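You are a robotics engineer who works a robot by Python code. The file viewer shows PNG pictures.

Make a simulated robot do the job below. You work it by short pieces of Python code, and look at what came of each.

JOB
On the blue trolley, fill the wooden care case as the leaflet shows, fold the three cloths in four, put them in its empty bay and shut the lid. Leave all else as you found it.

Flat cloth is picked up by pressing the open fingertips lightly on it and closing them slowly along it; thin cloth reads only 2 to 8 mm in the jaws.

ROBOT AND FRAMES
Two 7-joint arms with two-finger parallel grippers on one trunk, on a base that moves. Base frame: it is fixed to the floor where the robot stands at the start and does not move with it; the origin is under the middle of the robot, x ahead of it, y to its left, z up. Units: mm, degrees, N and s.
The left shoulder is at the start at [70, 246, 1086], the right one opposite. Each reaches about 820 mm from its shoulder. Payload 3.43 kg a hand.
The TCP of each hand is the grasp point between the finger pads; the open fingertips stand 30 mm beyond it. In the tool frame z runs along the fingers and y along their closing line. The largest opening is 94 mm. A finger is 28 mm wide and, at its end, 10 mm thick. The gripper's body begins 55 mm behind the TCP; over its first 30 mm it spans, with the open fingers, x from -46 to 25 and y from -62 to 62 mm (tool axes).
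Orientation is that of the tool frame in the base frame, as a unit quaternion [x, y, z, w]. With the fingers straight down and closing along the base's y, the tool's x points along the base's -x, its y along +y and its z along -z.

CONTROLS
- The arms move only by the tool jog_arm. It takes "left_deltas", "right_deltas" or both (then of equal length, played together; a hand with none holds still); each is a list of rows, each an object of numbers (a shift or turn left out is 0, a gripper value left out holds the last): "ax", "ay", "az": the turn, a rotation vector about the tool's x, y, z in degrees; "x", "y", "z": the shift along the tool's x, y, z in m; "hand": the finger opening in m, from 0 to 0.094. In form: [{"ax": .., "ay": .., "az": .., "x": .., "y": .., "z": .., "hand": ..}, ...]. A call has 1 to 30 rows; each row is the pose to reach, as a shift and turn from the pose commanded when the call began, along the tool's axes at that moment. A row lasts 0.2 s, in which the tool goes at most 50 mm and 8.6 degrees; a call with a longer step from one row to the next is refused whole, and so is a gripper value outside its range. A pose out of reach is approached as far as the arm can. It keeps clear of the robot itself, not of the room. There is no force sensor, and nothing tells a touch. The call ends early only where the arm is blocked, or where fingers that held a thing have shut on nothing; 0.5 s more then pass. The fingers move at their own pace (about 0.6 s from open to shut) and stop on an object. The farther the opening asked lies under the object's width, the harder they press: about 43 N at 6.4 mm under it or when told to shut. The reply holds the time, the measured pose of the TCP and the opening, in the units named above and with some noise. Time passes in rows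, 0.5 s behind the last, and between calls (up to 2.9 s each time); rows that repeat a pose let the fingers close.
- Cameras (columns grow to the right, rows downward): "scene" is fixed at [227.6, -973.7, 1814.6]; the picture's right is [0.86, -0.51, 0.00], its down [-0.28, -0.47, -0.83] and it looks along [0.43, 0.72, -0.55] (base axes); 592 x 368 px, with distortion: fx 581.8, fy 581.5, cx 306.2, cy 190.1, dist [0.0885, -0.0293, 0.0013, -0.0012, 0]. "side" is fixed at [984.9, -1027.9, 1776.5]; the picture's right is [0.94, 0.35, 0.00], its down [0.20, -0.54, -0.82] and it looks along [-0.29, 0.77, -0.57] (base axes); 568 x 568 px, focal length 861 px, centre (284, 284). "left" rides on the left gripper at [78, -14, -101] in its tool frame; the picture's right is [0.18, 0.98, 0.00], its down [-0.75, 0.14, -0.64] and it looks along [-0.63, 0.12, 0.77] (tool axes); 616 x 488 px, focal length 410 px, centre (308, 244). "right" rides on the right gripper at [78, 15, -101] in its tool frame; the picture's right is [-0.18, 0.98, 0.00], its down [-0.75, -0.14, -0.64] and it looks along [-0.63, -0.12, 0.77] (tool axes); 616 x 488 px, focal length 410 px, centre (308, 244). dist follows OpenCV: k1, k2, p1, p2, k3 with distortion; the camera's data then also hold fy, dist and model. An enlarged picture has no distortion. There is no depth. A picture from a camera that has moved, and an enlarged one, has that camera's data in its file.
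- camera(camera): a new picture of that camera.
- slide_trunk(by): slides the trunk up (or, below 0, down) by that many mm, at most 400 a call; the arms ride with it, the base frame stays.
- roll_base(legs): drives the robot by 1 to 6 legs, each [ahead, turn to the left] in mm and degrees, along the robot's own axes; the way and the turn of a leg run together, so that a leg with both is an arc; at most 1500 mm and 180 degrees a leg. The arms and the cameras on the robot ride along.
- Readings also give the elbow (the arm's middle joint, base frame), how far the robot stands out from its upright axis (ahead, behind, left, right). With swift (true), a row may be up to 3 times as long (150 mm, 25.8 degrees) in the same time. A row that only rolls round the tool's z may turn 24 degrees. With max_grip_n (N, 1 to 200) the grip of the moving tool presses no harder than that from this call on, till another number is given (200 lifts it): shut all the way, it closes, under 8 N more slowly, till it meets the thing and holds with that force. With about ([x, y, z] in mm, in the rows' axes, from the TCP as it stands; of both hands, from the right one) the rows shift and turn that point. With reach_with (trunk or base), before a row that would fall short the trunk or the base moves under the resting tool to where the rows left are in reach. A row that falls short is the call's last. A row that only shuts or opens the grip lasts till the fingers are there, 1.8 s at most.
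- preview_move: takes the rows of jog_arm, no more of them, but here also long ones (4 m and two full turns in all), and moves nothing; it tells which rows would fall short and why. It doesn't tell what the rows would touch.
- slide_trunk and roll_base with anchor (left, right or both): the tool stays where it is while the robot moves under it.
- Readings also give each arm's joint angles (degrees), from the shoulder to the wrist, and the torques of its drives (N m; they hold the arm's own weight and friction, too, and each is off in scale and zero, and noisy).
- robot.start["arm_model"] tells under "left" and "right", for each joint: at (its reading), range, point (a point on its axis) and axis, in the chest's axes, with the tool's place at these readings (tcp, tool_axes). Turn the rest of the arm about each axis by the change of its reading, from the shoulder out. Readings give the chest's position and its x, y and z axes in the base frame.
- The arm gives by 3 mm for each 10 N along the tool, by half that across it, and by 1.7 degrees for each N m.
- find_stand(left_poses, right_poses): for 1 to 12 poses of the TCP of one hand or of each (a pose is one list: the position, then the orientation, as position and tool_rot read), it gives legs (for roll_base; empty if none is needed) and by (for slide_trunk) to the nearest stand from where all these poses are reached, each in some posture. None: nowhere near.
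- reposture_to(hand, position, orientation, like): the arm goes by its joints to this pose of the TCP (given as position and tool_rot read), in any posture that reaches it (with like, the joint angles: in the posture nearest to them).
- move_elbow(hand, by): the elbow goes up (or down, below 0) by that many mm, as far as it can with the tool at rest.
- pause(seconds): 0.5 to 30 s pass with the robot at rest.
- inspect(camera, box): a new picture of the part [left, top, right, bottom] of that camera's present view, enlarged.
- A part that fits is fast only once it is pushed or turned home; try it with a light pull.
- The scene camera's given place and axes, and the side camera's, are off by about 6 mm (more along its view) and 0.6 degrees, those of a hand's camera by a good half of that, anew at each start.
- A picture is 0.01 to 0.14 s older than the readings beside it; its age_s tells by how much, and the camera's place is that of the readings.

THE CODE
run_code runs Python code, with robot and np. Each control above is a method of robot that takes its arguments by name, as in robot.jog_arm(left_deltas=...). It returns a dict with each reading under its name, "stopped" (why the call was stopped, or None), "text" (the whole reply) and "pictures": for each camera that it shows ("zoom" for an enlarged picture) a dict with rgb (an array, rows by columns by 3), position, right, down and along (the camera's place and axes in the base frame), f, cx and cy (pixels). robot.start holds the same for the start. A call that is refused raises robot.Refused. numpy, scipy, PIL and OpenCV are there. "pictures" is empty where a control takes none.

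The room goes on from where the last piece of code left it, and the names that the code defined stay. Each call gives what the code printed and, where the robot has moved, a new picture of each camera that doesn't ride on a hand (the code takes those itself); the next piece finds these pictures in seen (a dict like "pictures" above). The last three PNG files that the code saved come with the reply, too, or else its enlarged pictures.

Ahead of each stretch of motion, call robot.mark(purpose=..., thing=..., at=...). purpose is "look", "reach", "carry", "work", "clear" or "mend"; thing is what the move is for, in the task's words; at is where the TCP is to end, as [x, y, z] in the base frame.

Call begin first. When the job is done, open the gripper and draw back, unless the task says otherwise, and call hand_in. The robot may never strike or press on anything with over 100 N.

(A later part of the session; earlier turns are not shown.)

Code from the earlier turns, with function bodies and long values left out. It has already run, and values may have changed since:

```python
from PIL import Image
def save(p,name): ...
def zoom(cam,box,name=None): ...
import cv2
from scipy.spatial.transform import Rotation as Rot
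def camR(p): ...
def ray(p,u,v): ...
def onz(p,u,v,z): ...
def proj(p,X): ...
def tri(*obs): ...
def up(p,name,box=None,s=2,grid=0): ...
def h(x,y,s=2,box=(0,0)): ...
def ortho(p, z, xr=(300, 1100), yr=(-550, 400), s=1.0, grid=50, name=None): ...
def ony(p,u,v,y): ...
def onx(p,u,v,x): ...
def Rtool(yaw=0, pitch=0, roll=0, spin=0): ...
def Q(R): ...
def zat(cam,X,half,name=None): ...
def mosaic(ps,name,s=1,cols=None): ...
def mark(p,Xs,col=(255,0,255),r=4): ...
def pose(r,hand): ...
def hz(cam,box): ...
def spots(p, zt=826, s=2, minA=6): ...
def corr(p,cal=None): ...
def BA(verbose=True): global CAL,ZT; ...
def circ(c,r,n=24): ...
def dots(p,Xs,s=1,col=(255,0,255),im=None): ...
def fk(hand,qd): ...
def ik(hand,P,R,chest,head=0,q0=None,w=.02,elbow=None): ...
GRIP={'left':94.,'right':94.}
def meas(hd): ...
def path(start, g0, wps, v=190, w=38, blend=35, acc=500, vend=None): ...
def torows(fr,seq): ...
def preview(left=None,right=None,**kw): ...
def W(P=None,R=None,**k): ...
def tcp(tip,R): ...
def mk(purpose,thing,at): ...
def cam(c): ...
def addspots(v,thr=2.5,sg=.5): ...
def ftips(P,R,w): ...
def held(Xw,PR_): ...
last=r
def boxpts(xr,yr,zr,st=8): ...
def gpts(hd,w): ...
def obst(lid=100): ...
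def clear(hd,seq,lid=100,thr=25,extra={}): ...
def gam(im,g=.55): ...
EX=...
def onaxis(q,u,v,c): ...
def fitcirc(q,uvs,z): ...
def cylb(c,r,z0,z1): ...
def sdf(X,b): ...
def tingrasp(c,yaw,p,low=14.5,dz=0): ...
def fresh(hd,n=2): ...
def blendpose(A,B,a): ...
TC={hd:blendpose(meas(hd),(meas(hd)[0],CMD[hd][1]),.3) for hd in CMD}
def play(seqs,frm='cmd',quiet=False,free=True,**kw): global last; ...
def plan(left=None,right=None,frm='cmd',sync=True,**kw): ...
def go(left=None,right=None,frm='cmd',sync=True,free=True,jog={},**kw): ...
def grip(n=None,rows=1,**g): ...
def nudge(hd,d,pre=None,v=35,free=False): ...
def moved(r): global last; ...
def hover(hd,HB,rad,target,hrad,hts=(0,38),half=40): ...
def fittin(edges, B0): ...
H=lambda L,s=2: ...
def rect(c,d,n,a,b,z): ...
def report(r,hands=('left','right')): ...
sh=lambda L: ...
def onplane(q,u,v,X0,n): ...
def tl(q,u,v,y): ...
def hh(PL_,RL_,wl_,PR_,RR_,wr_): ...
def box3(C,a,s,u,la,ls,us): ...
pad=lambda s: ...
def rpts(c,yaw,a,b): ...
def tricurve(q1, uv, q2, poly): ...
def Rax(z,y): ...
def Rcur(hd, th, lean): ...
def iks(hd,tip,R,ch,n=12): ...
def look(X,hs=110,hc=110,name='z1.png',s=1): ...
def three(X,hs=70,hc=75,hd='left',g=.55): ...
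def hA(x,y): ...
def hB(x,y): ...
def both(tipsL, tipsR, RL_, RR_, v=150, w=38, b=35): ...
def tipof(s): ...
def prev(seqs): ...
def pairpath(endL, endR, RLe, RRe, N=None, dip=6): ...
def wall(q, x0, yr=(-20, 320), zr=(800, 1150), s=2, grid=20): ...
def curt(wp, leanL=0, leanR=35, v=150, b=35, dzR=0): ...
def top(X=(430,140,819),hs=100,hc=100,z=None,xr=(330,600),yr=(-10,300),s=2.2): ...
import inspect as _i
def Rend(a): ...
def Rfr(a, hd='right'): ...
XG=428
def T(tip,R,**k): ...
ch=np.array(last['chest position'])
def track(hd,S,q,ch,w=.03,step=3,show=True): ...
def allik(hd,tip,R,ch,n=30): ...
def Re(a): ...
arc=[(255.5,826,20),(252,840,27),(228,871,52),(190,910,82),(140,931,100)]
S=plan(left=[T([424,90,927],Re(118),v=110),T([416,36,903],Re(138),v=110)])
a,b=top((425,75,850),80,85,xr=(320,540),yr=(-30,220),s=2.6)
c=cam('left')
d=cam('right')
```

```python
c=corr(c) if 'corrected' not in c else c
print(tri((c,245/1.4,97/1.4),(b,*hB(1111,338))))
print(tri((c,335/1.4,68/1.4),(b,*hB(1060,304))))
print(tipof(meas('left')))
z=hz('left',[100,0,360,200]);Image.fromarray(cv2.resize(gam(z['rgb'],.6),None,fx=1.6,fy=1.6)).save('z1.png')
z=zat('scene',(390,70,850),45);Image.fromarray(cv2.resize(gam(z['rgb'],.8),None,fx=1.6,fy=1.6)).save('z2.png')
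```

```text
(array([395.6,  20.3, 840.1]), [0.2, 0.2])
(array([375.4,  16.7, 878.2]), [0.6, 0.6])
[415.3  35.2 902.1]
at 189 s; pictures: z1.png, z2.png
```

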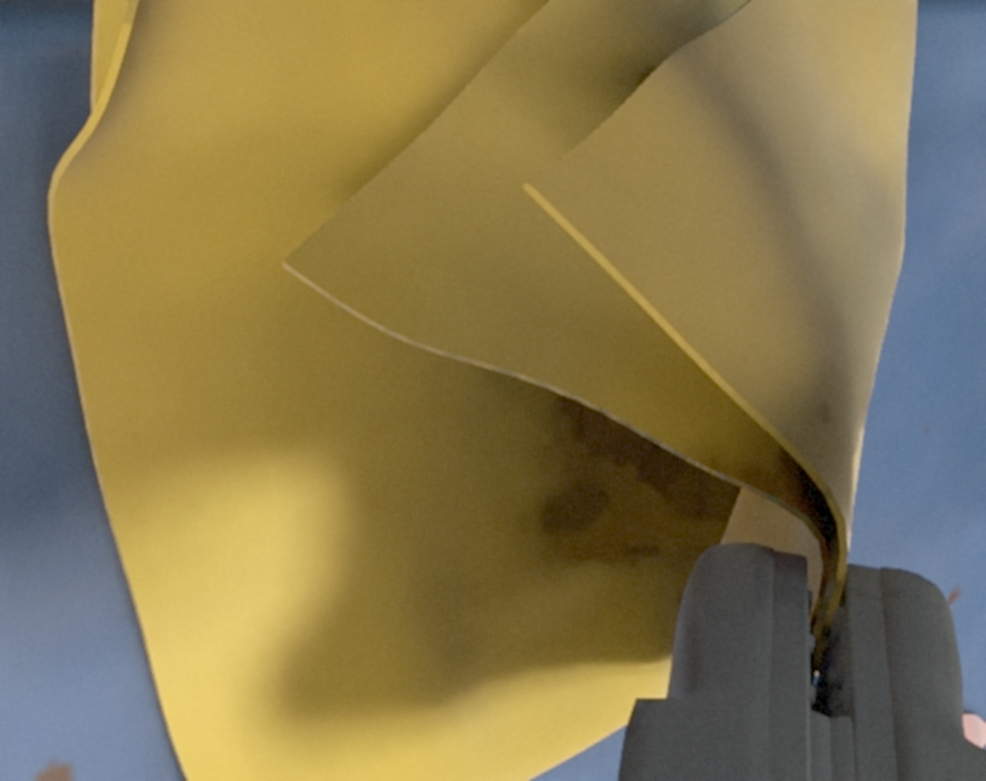

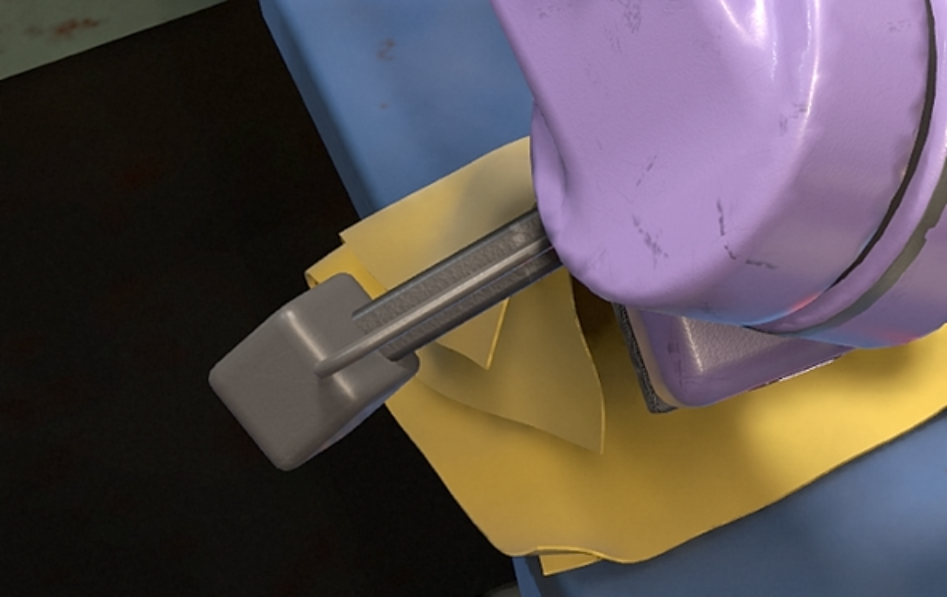

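```python
S=plan(left=[T([400,24,899],Re(138),v=70,b=10),T([403,21,880],Re(138),v=60,b=10),T([420,21,864],Re(138),v=60)])
prev(S);print([hh(*s[:2],2,*TC['right'],30) for s in S['left']])
mk('work','yellow cloth',S['left'][-1][0])
r=play(S)
def four(X=(425,75,840),xr=(320,540),yr=(-30,220)):
    a,b=top(X,80,85,xr=xr,yr=yr,s=2.6)
    c=cam('left');d=cam('right');mosaic([gam(c['rgb'],.6),gam(d['rgb'],.6)],'z3.png',1.4);return a,b,corr(c),corr(d)
a,b,c,d=four()
```

```text
6 rows: every row is in reach
[np.float64(78.3), np.float64(73.0), np.float64(68.0), np.float64(66.6), np.float64(68.6), np.float64(69.6)]
left at [420.2  -1.  884.1] err [0.2 0.3 0. ] rot err [0.  0.1 0. ] w 1.9 elbow [338.0, 96.0, 1233.0] q [102.4, -13.6, 43.7, 79.8, -33.8, -114.5, 118.5]
t 190.6 chest [-6.9, -60.0, 1193.9] stopped None
   NOTE ["left joints allow a turn about the tool's z of: [320.0, -50.0]"]
at 191 s; pictures: scene, side, z1.png, z2.png, z3.png
```

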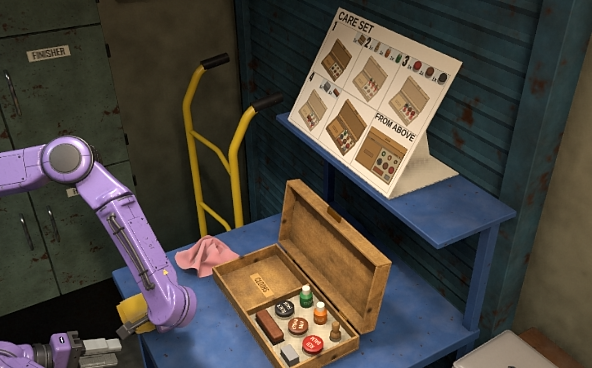

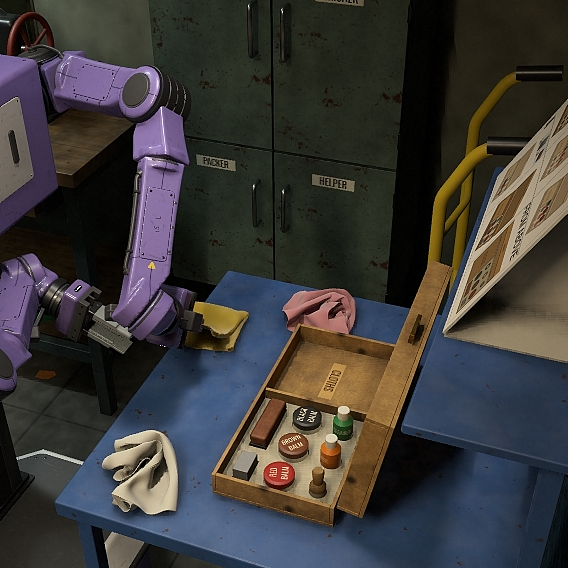

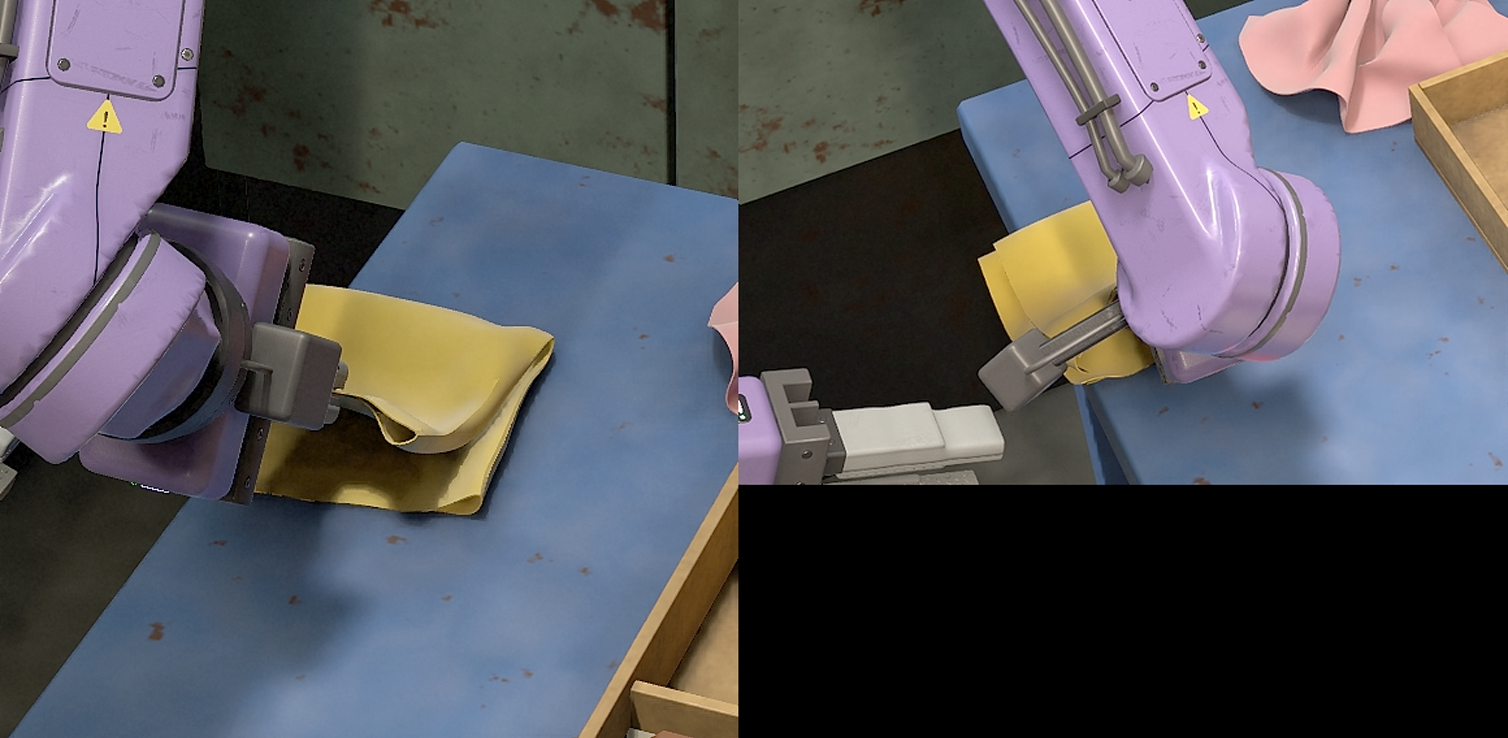

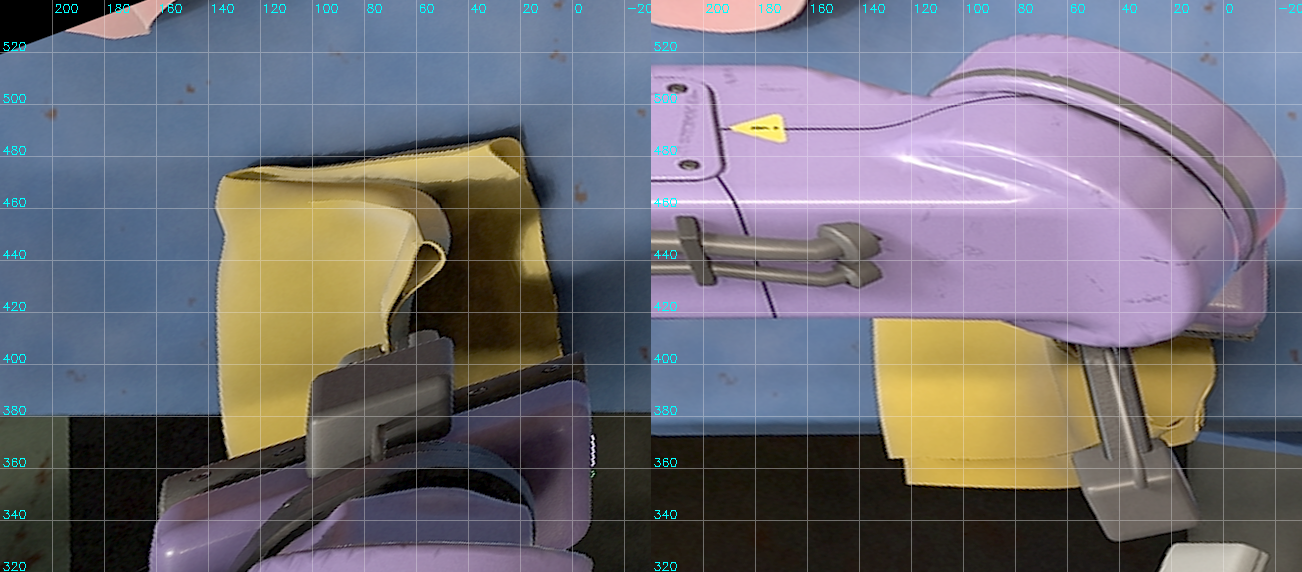

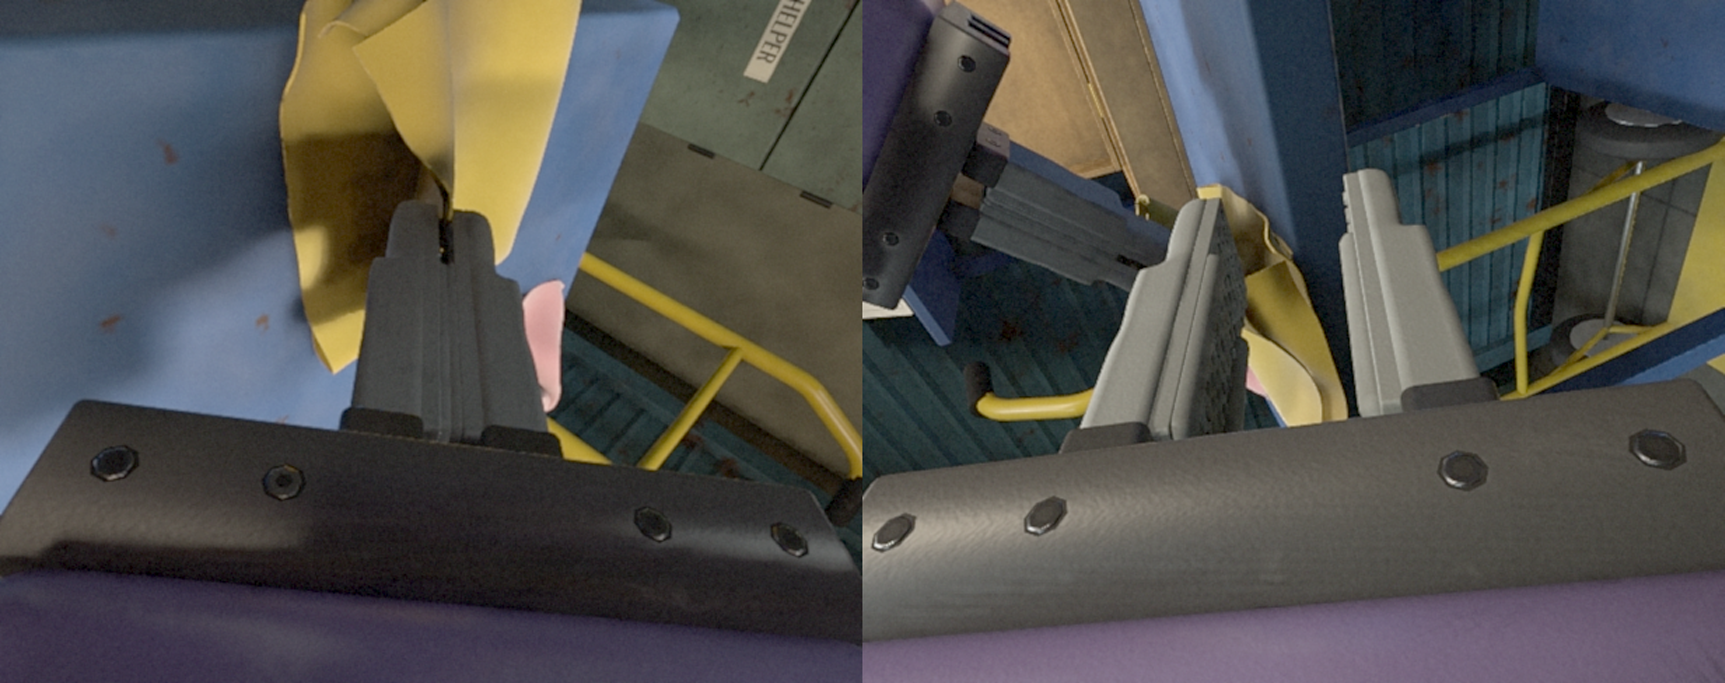

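```python
def Rz_(a): return Rot.from_euler('z',a,degrees=True).as_matrix()
Rf=Rz_(6)@Re(136)
S=plan(left=[T([434,19,848],Rf,v=60,b=8),T([432,16,835],Rf,v=50)])
prev(S);clear('left',S['left'],extra=EX)
mk('work','yellow cloth',S['left'][-1][0])
r=play(S)
a,b,c,d=four()
z=hz('left',[130,0,390,200]);mosaic([gam(c['rgb'],.6),gam(z['rgb'],.6)],'z3.png',1.4)
```

```text
4 rows: every row is in reach
left 4 rows; near: {('fing', 'table'): (8.5, 3)}
left at [434.1  -6.1 855.7] err [-0.2 -0.6 -0.1] rot err [ 0.2  0.1 -0.1] w 1.9 elbow [339.0, 90.0, 1204.0] q [96.7, -15.3, 41.4, 69.9, -32.5, -113.0, 117.0]
t 191.8 chest [-6.8, -60.1, 1193.9] stopped None
   NOTE ["left joints allow a turn about the tool's z of: [320.0, -50.0]"]
at 192 s; pictures: scene, side, z1.png, z2.png, z3.png
```

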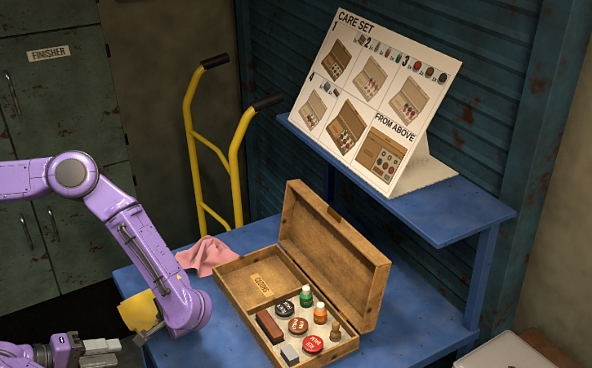

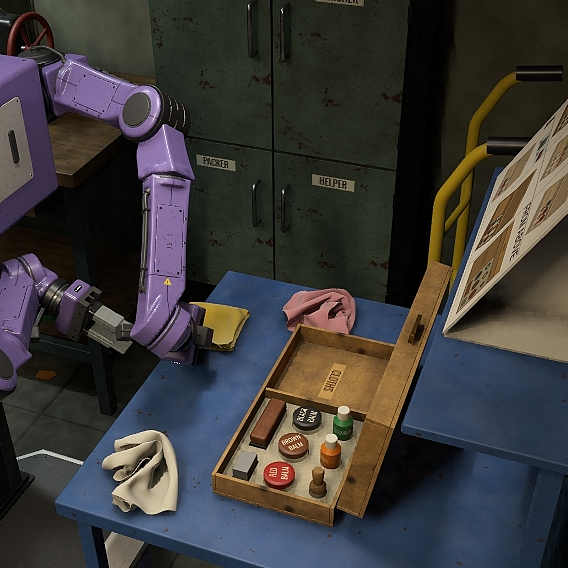

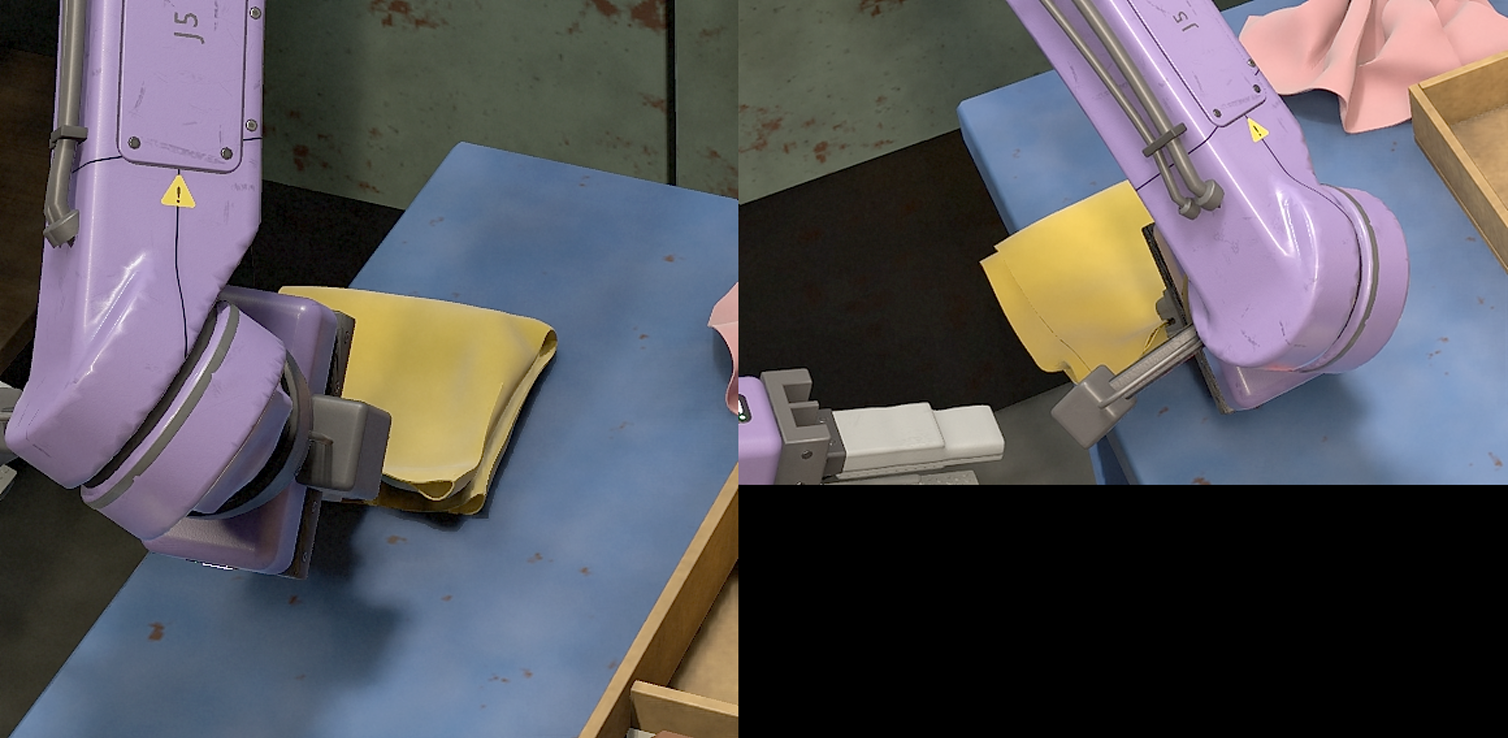

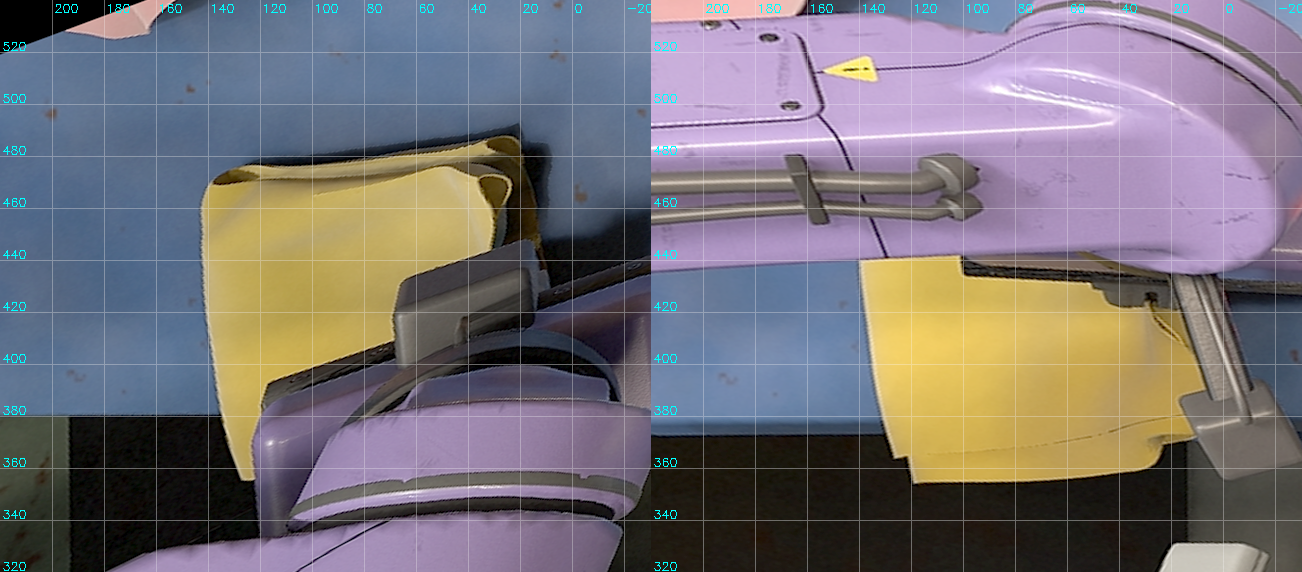

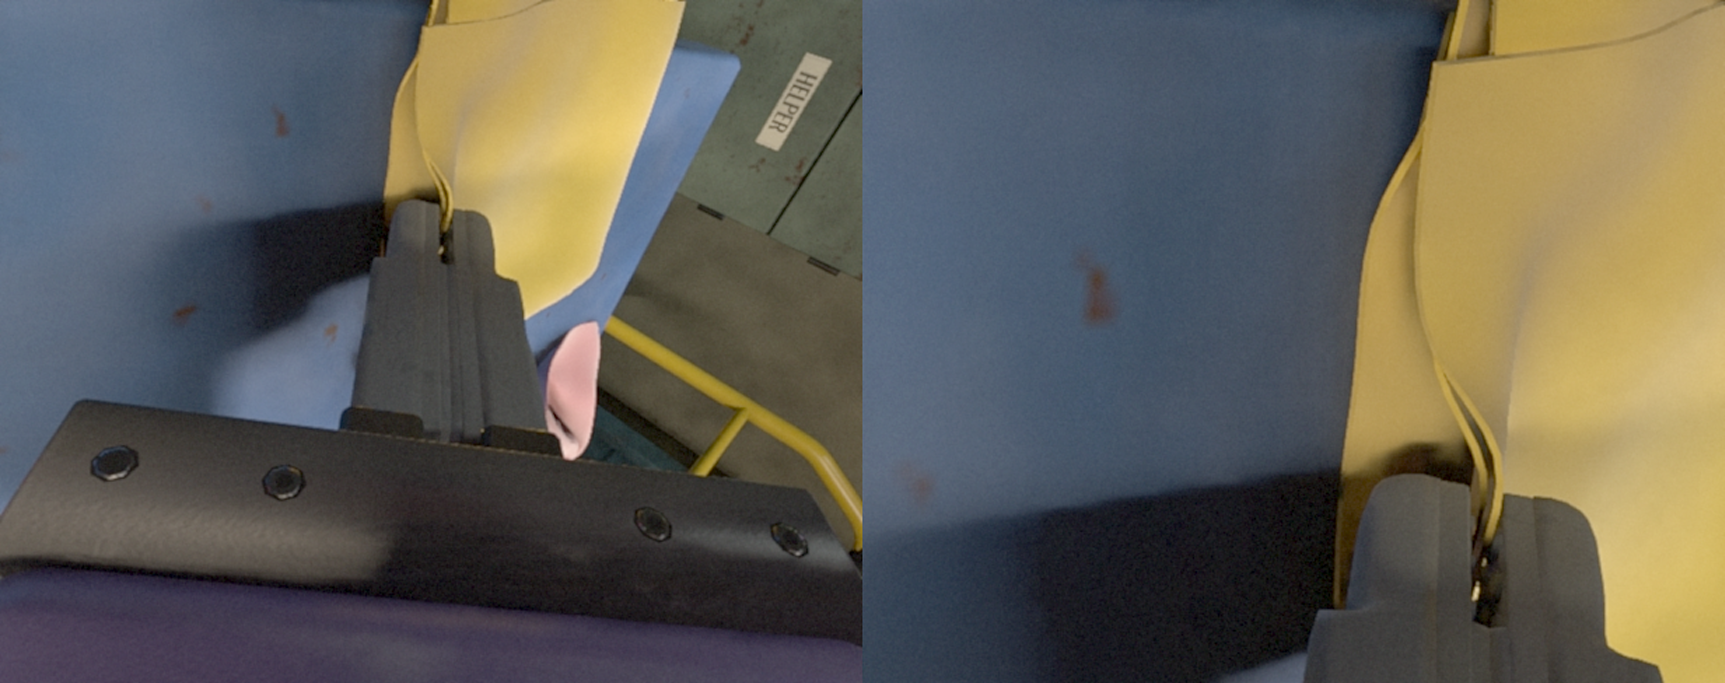

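```python
a=corr(zat('side',(605,175,835),62));b=corr(zat('scene',(605,175,835),72))
Image.fromarray(cv2.resize(gam(a['rgb'],.8),None,fx=2,fy=2,interpolation=cv2.INTER_CUBIC)).save('z1.png')
Image.fromarray(cv2.resize(gam(b['rgb'],1.2),None,fx=2,fy=2,interpolation=cv2.INTER_CUBIC)).save('z2.png')
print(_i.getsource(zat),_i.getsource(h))
```

```text
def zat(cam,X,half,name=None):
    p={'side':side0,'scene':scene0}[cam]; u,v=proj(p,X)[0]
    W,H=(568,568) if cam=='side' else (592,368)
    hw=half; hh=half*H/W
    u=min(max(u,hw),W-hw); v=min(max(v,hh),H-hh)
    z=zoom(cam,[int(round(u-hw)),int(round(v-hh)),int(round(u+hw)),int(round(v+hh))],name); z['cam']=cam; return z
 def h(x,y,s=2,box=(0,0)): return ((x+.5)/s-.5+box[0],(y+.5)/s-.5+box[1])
at 192 s; pictures: z1.png, z2.png
```

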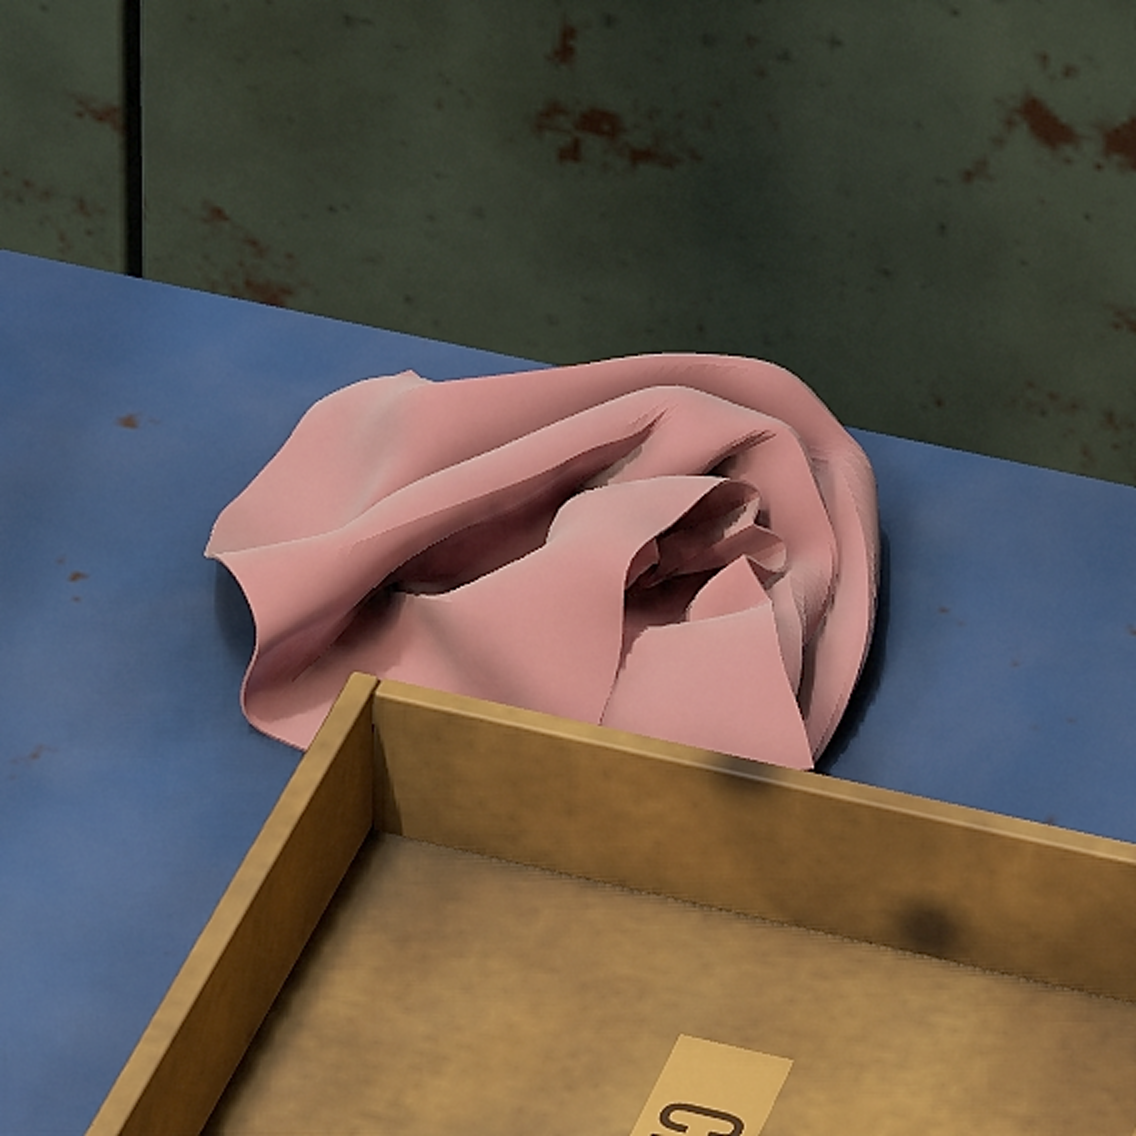

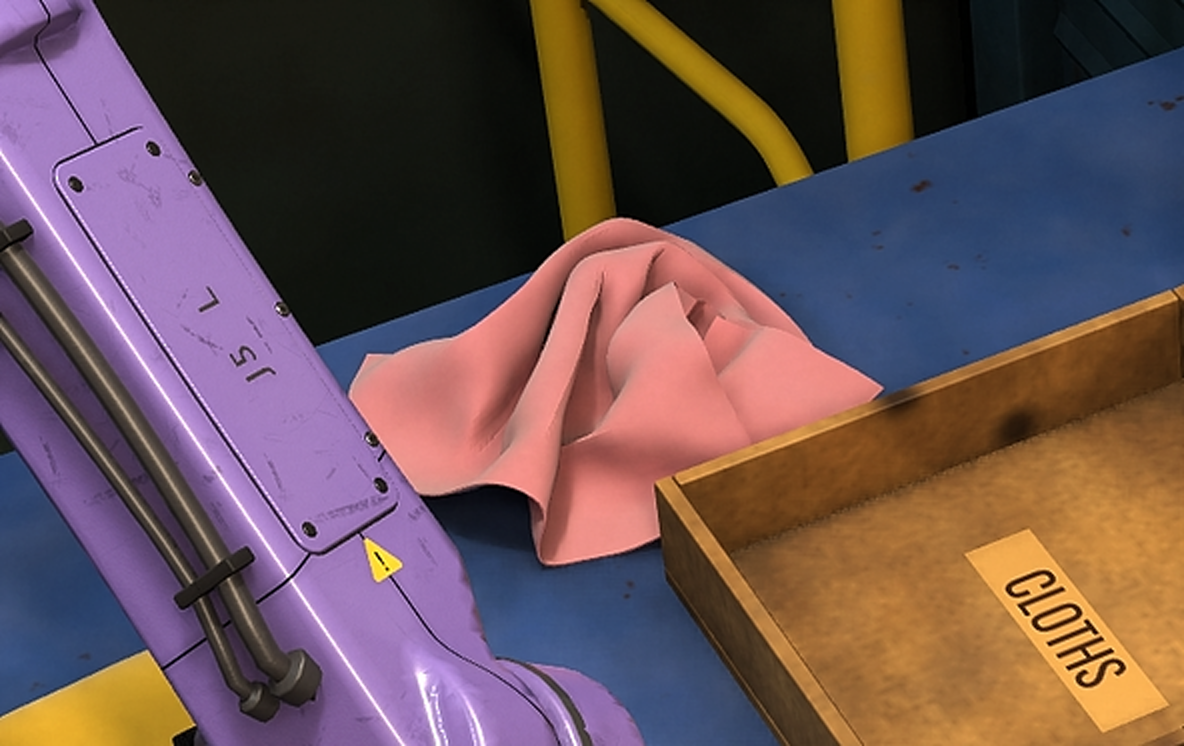

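```python
for nm,pa,pb in (('A',(812,768),(883,388)),('B',(412,372),(367,354)),('A edge',(767,602),(758,325)),('wave',(208,553),(490,486)),('front',(243,712),(545,565)),('peak',(727,478),(673,283))):
    print(nm,tri((a,*h(*pa)),(b,*h(*pb))))
a2=corr(zat('side',(548,230,825),25));b2=corr(zat('scene',(548,230,825),28))
mosaic([gam(a2['rgb'],1),gam(b2['rgb'],1.4)],'z1.png',1.3)
```

```text
A (array([670.2, 114.5, 841. ]), [0.0, 0.0])
B (array([544.8, 239.7, 818.6]), [0.0, 0.0])
A edge (array([647.5, 157.8, 844.5]), [0.6, 0.6])
wave (array([544.1, 120.6, 853.6]), [1.0, 1.0])
front (array([554.8, 111.6, 823.9]), [0.8, 0.8])
peak (array([630.4, 184.4, 851. ]), [0.2, 0.2])
at 192 s; pictures: z1.png
```

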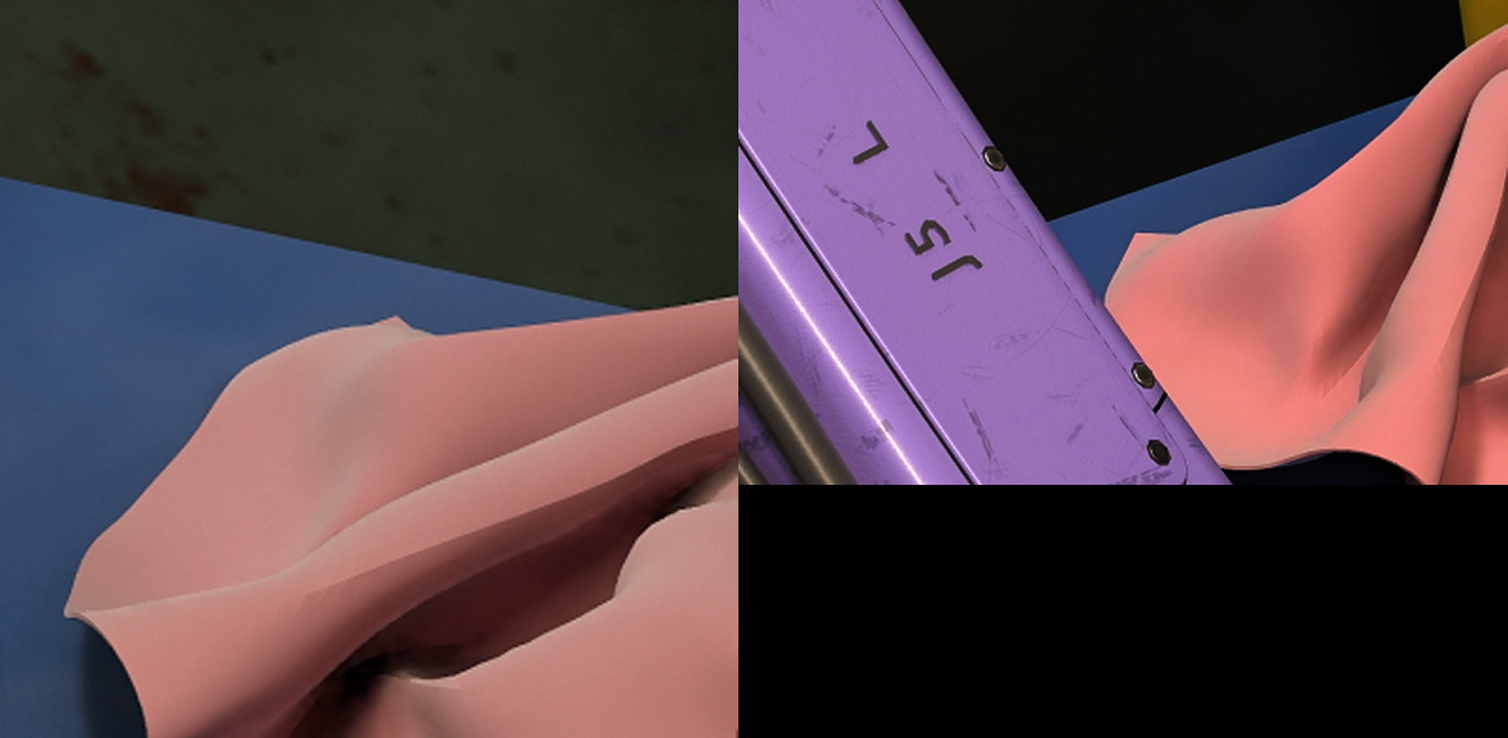

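```python
P,R=TC['left']
mk('clear','yellow cloth',P+[2,-16,14])
rel=[(P+[0,0,1.5],R,12),(P+[0,0,3],R,12)]
S1=plan(left=[W(P+[1.5,-14,12],R,g=12,v=60,b=8),W(P+[10,-12,55],Rz_(6)@Re(128),g=16,v=150,b=25),T([535,222,915],Rtool(8,0),g=32)])
old=TC['left'],GRIP['left'];TC['left']=(P+[0,0,3],R);GRIP['left']=12
S1=plan(left=[W(P+[1.5,-14,12],R,g=12,v=60,b=8),W(P+[10,-12,55],Rz_(6)@Re(128),g=16,v=150,b=25),T([535,222,915],Rtool(8,0),g=32)])
TC['left'],GRIP['left']=old
SL=rel+S1['left']
SR0=plan(right=[T([336,70,838],Rfr(22),g=28)])['right']
SR=[(*TC['right'],GRIP['right'])]*(len(SL)-len(SR0))+SR0
S={'left':SL,'right':SR};prev(S);clear('left',SL,extra=EX);clear('right',SR,extra=EX);print([hh(*l,*r_) for l,r_ in zip(SL,SR)])
r=play(S)
a,b,c,d=four()
```

```text
13 rows: every row is in reach
left 13 rows; near: {('fing', 'table'): (5.6, 0)}
right 13 rows; near: {}
[np.float64(69.8), np.float64(70.8), np.float64(78.6), np.float64(90.9), np.float64(101.5), np.float64(118.5), np.float64(131.3), np.float64(148.9), np.float64(171.1), np.float64(189.1), np.float64(202.6), np.float64(213.9), np.float64(217.6)]
left at [534.8 223.2 945.3] err [-0.2  1.2  0.3] rot err [ 0.1 -0.2  0.3] w 32.5 elbow [264.0, 394.0, 1237.0] q [106.3, 50.9, 58.9, 92.6, -55.8, -84.7, 70.4]
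right at [308.6  70.1 848.9] err [ 0.4  0.1 -0.3] rot err [-0.2  0.1 -0.2] w 28.4 elbow [252.0, -236.0, 987.0] q [44.8, -8.9, 66.7, 93.5, -143.3, -142.1, 72.9]
t 195.2 chest [-6.9, -59.7, 1194.7] stopped None
   NOTE ["left joints allow a turn about the tool's z of: [250.0, -180.0]", "right joints allow a turn about the tool's z of: [110.0, -100.0]"]
at 195 s; pictures: scene, side, z1.png, z2.png, z3.png
```

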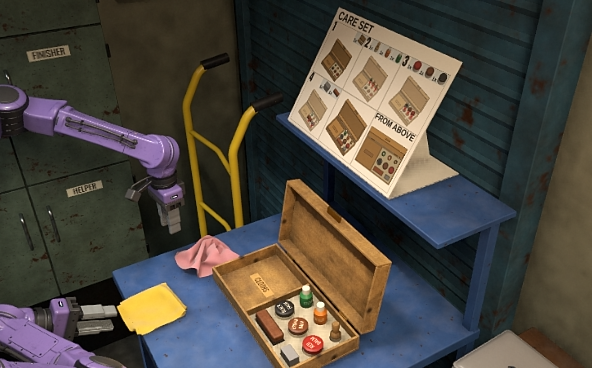

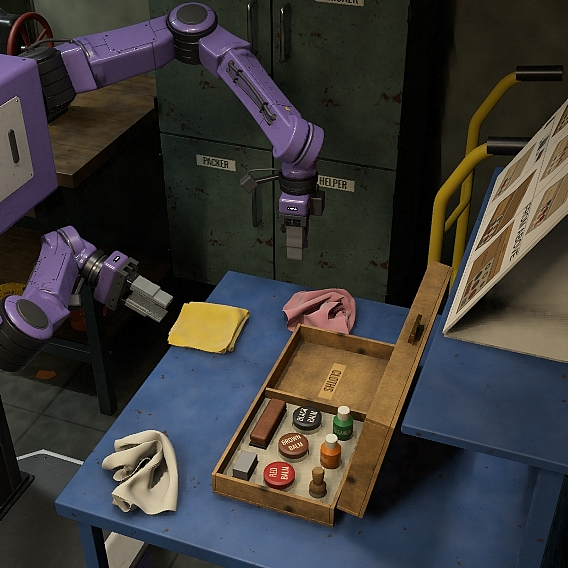

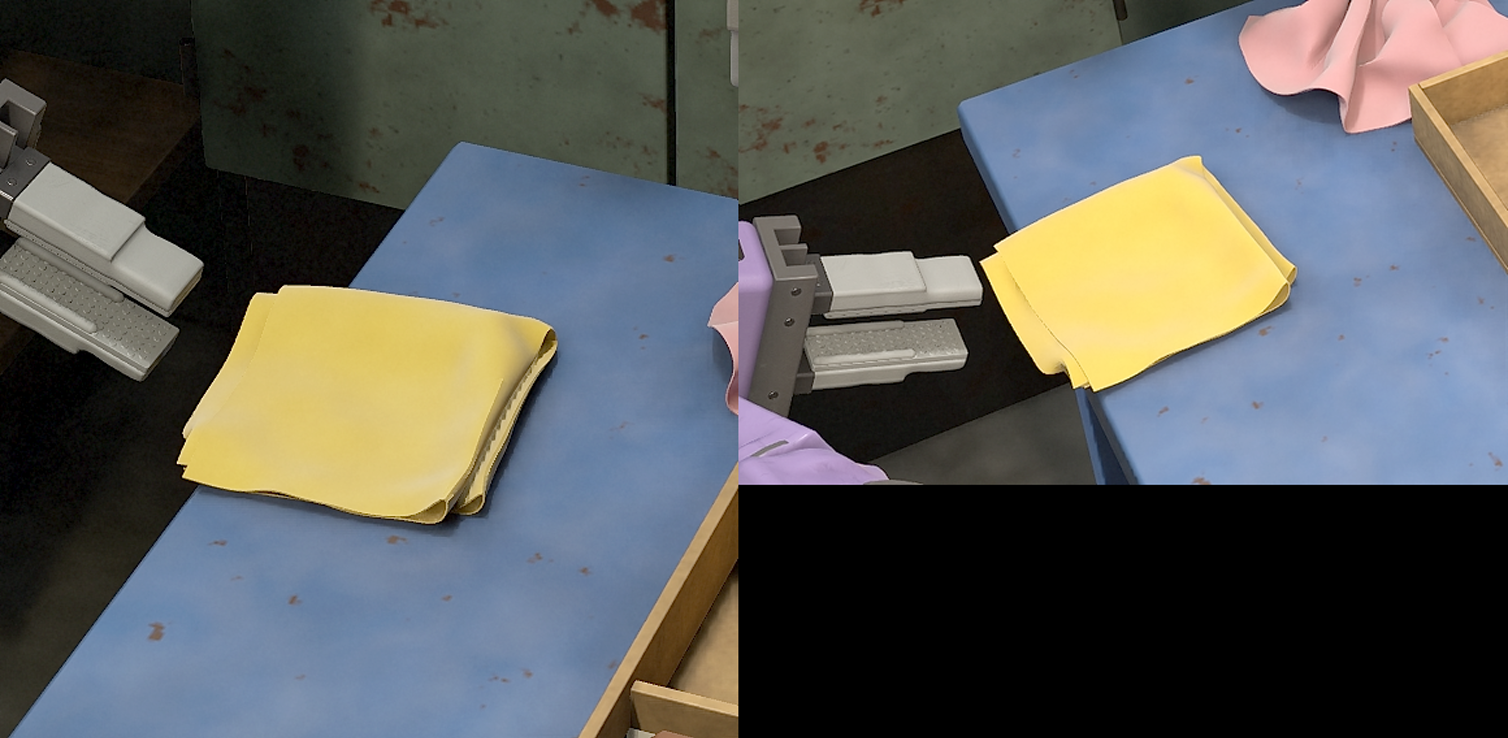

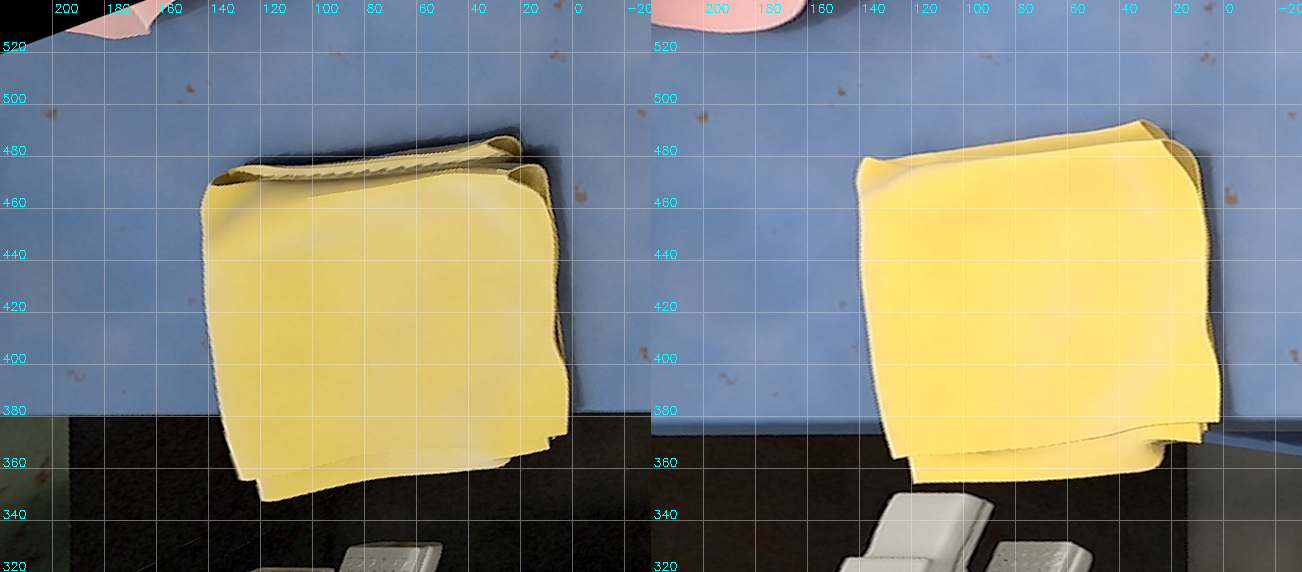

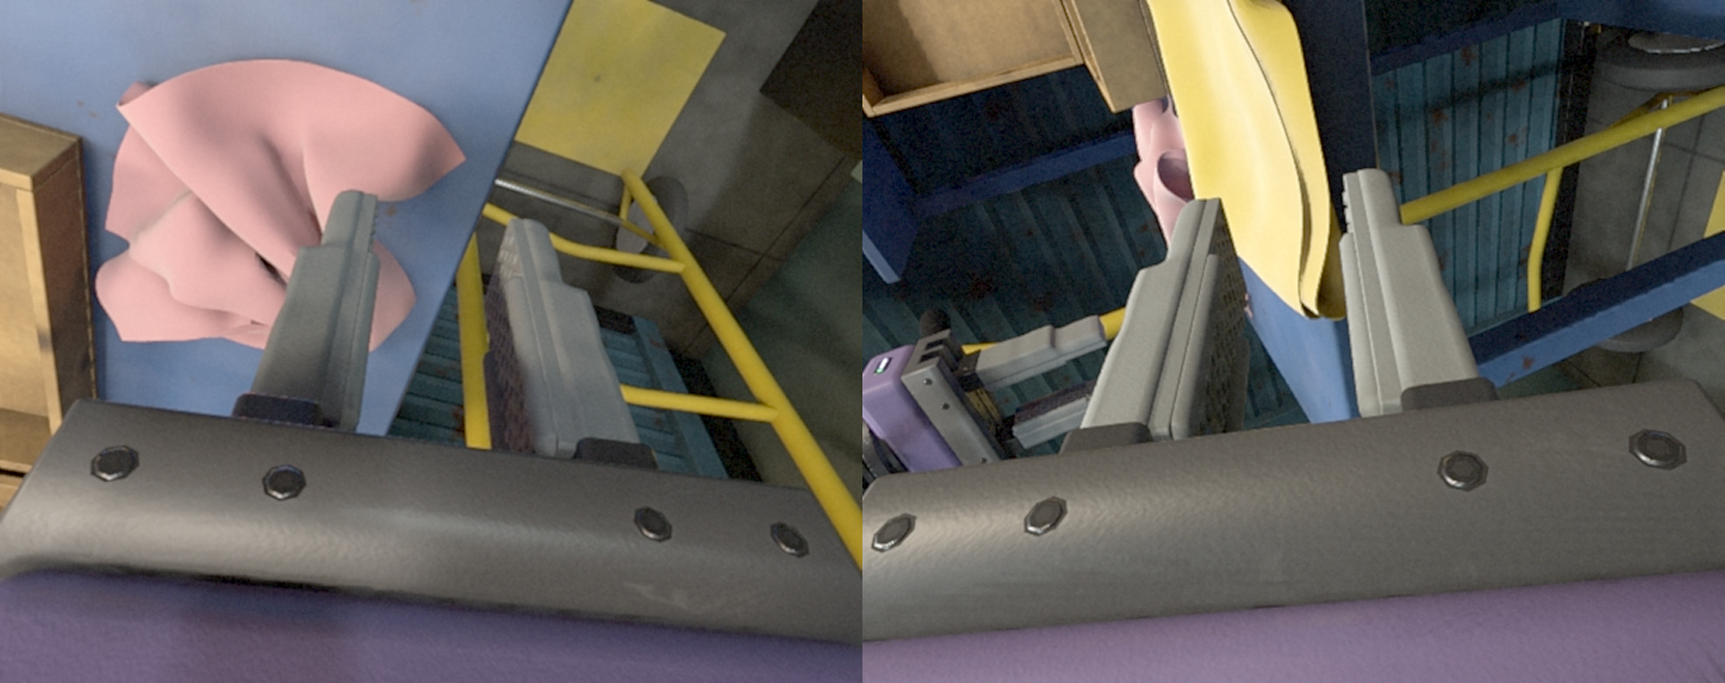

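```python
mk('reach','yellow cloth',tcp([378,77,824],Rfr(22)))
r=go(right=[T([348,76,825],Rfr(22),g=30,v=80,b=8),T([377.5,77,823],Rfr(22),g=30,v=60)])
a,b,c=three((375,75,822),45,50,'right')
```

```text
right at [350.1  77.1 834. ] err [ 0.4  0.1 -0.2] rot err [-0.2  0.1 -0.2] w 28.4 elbow [272.0, -226.0, 1010.0] q [51.3, -11.1, 64.3, 87.1, -142.8, -131.2, 70.6]
t 196.6 chest [-6.8, -59.9, 1194.7] stopped None
   NOTE ["right joints allow a turn about the tool's z of: [110.0, -90.0]"]
at 197 s; pictures: scene, side, z1.png, z2.png
```

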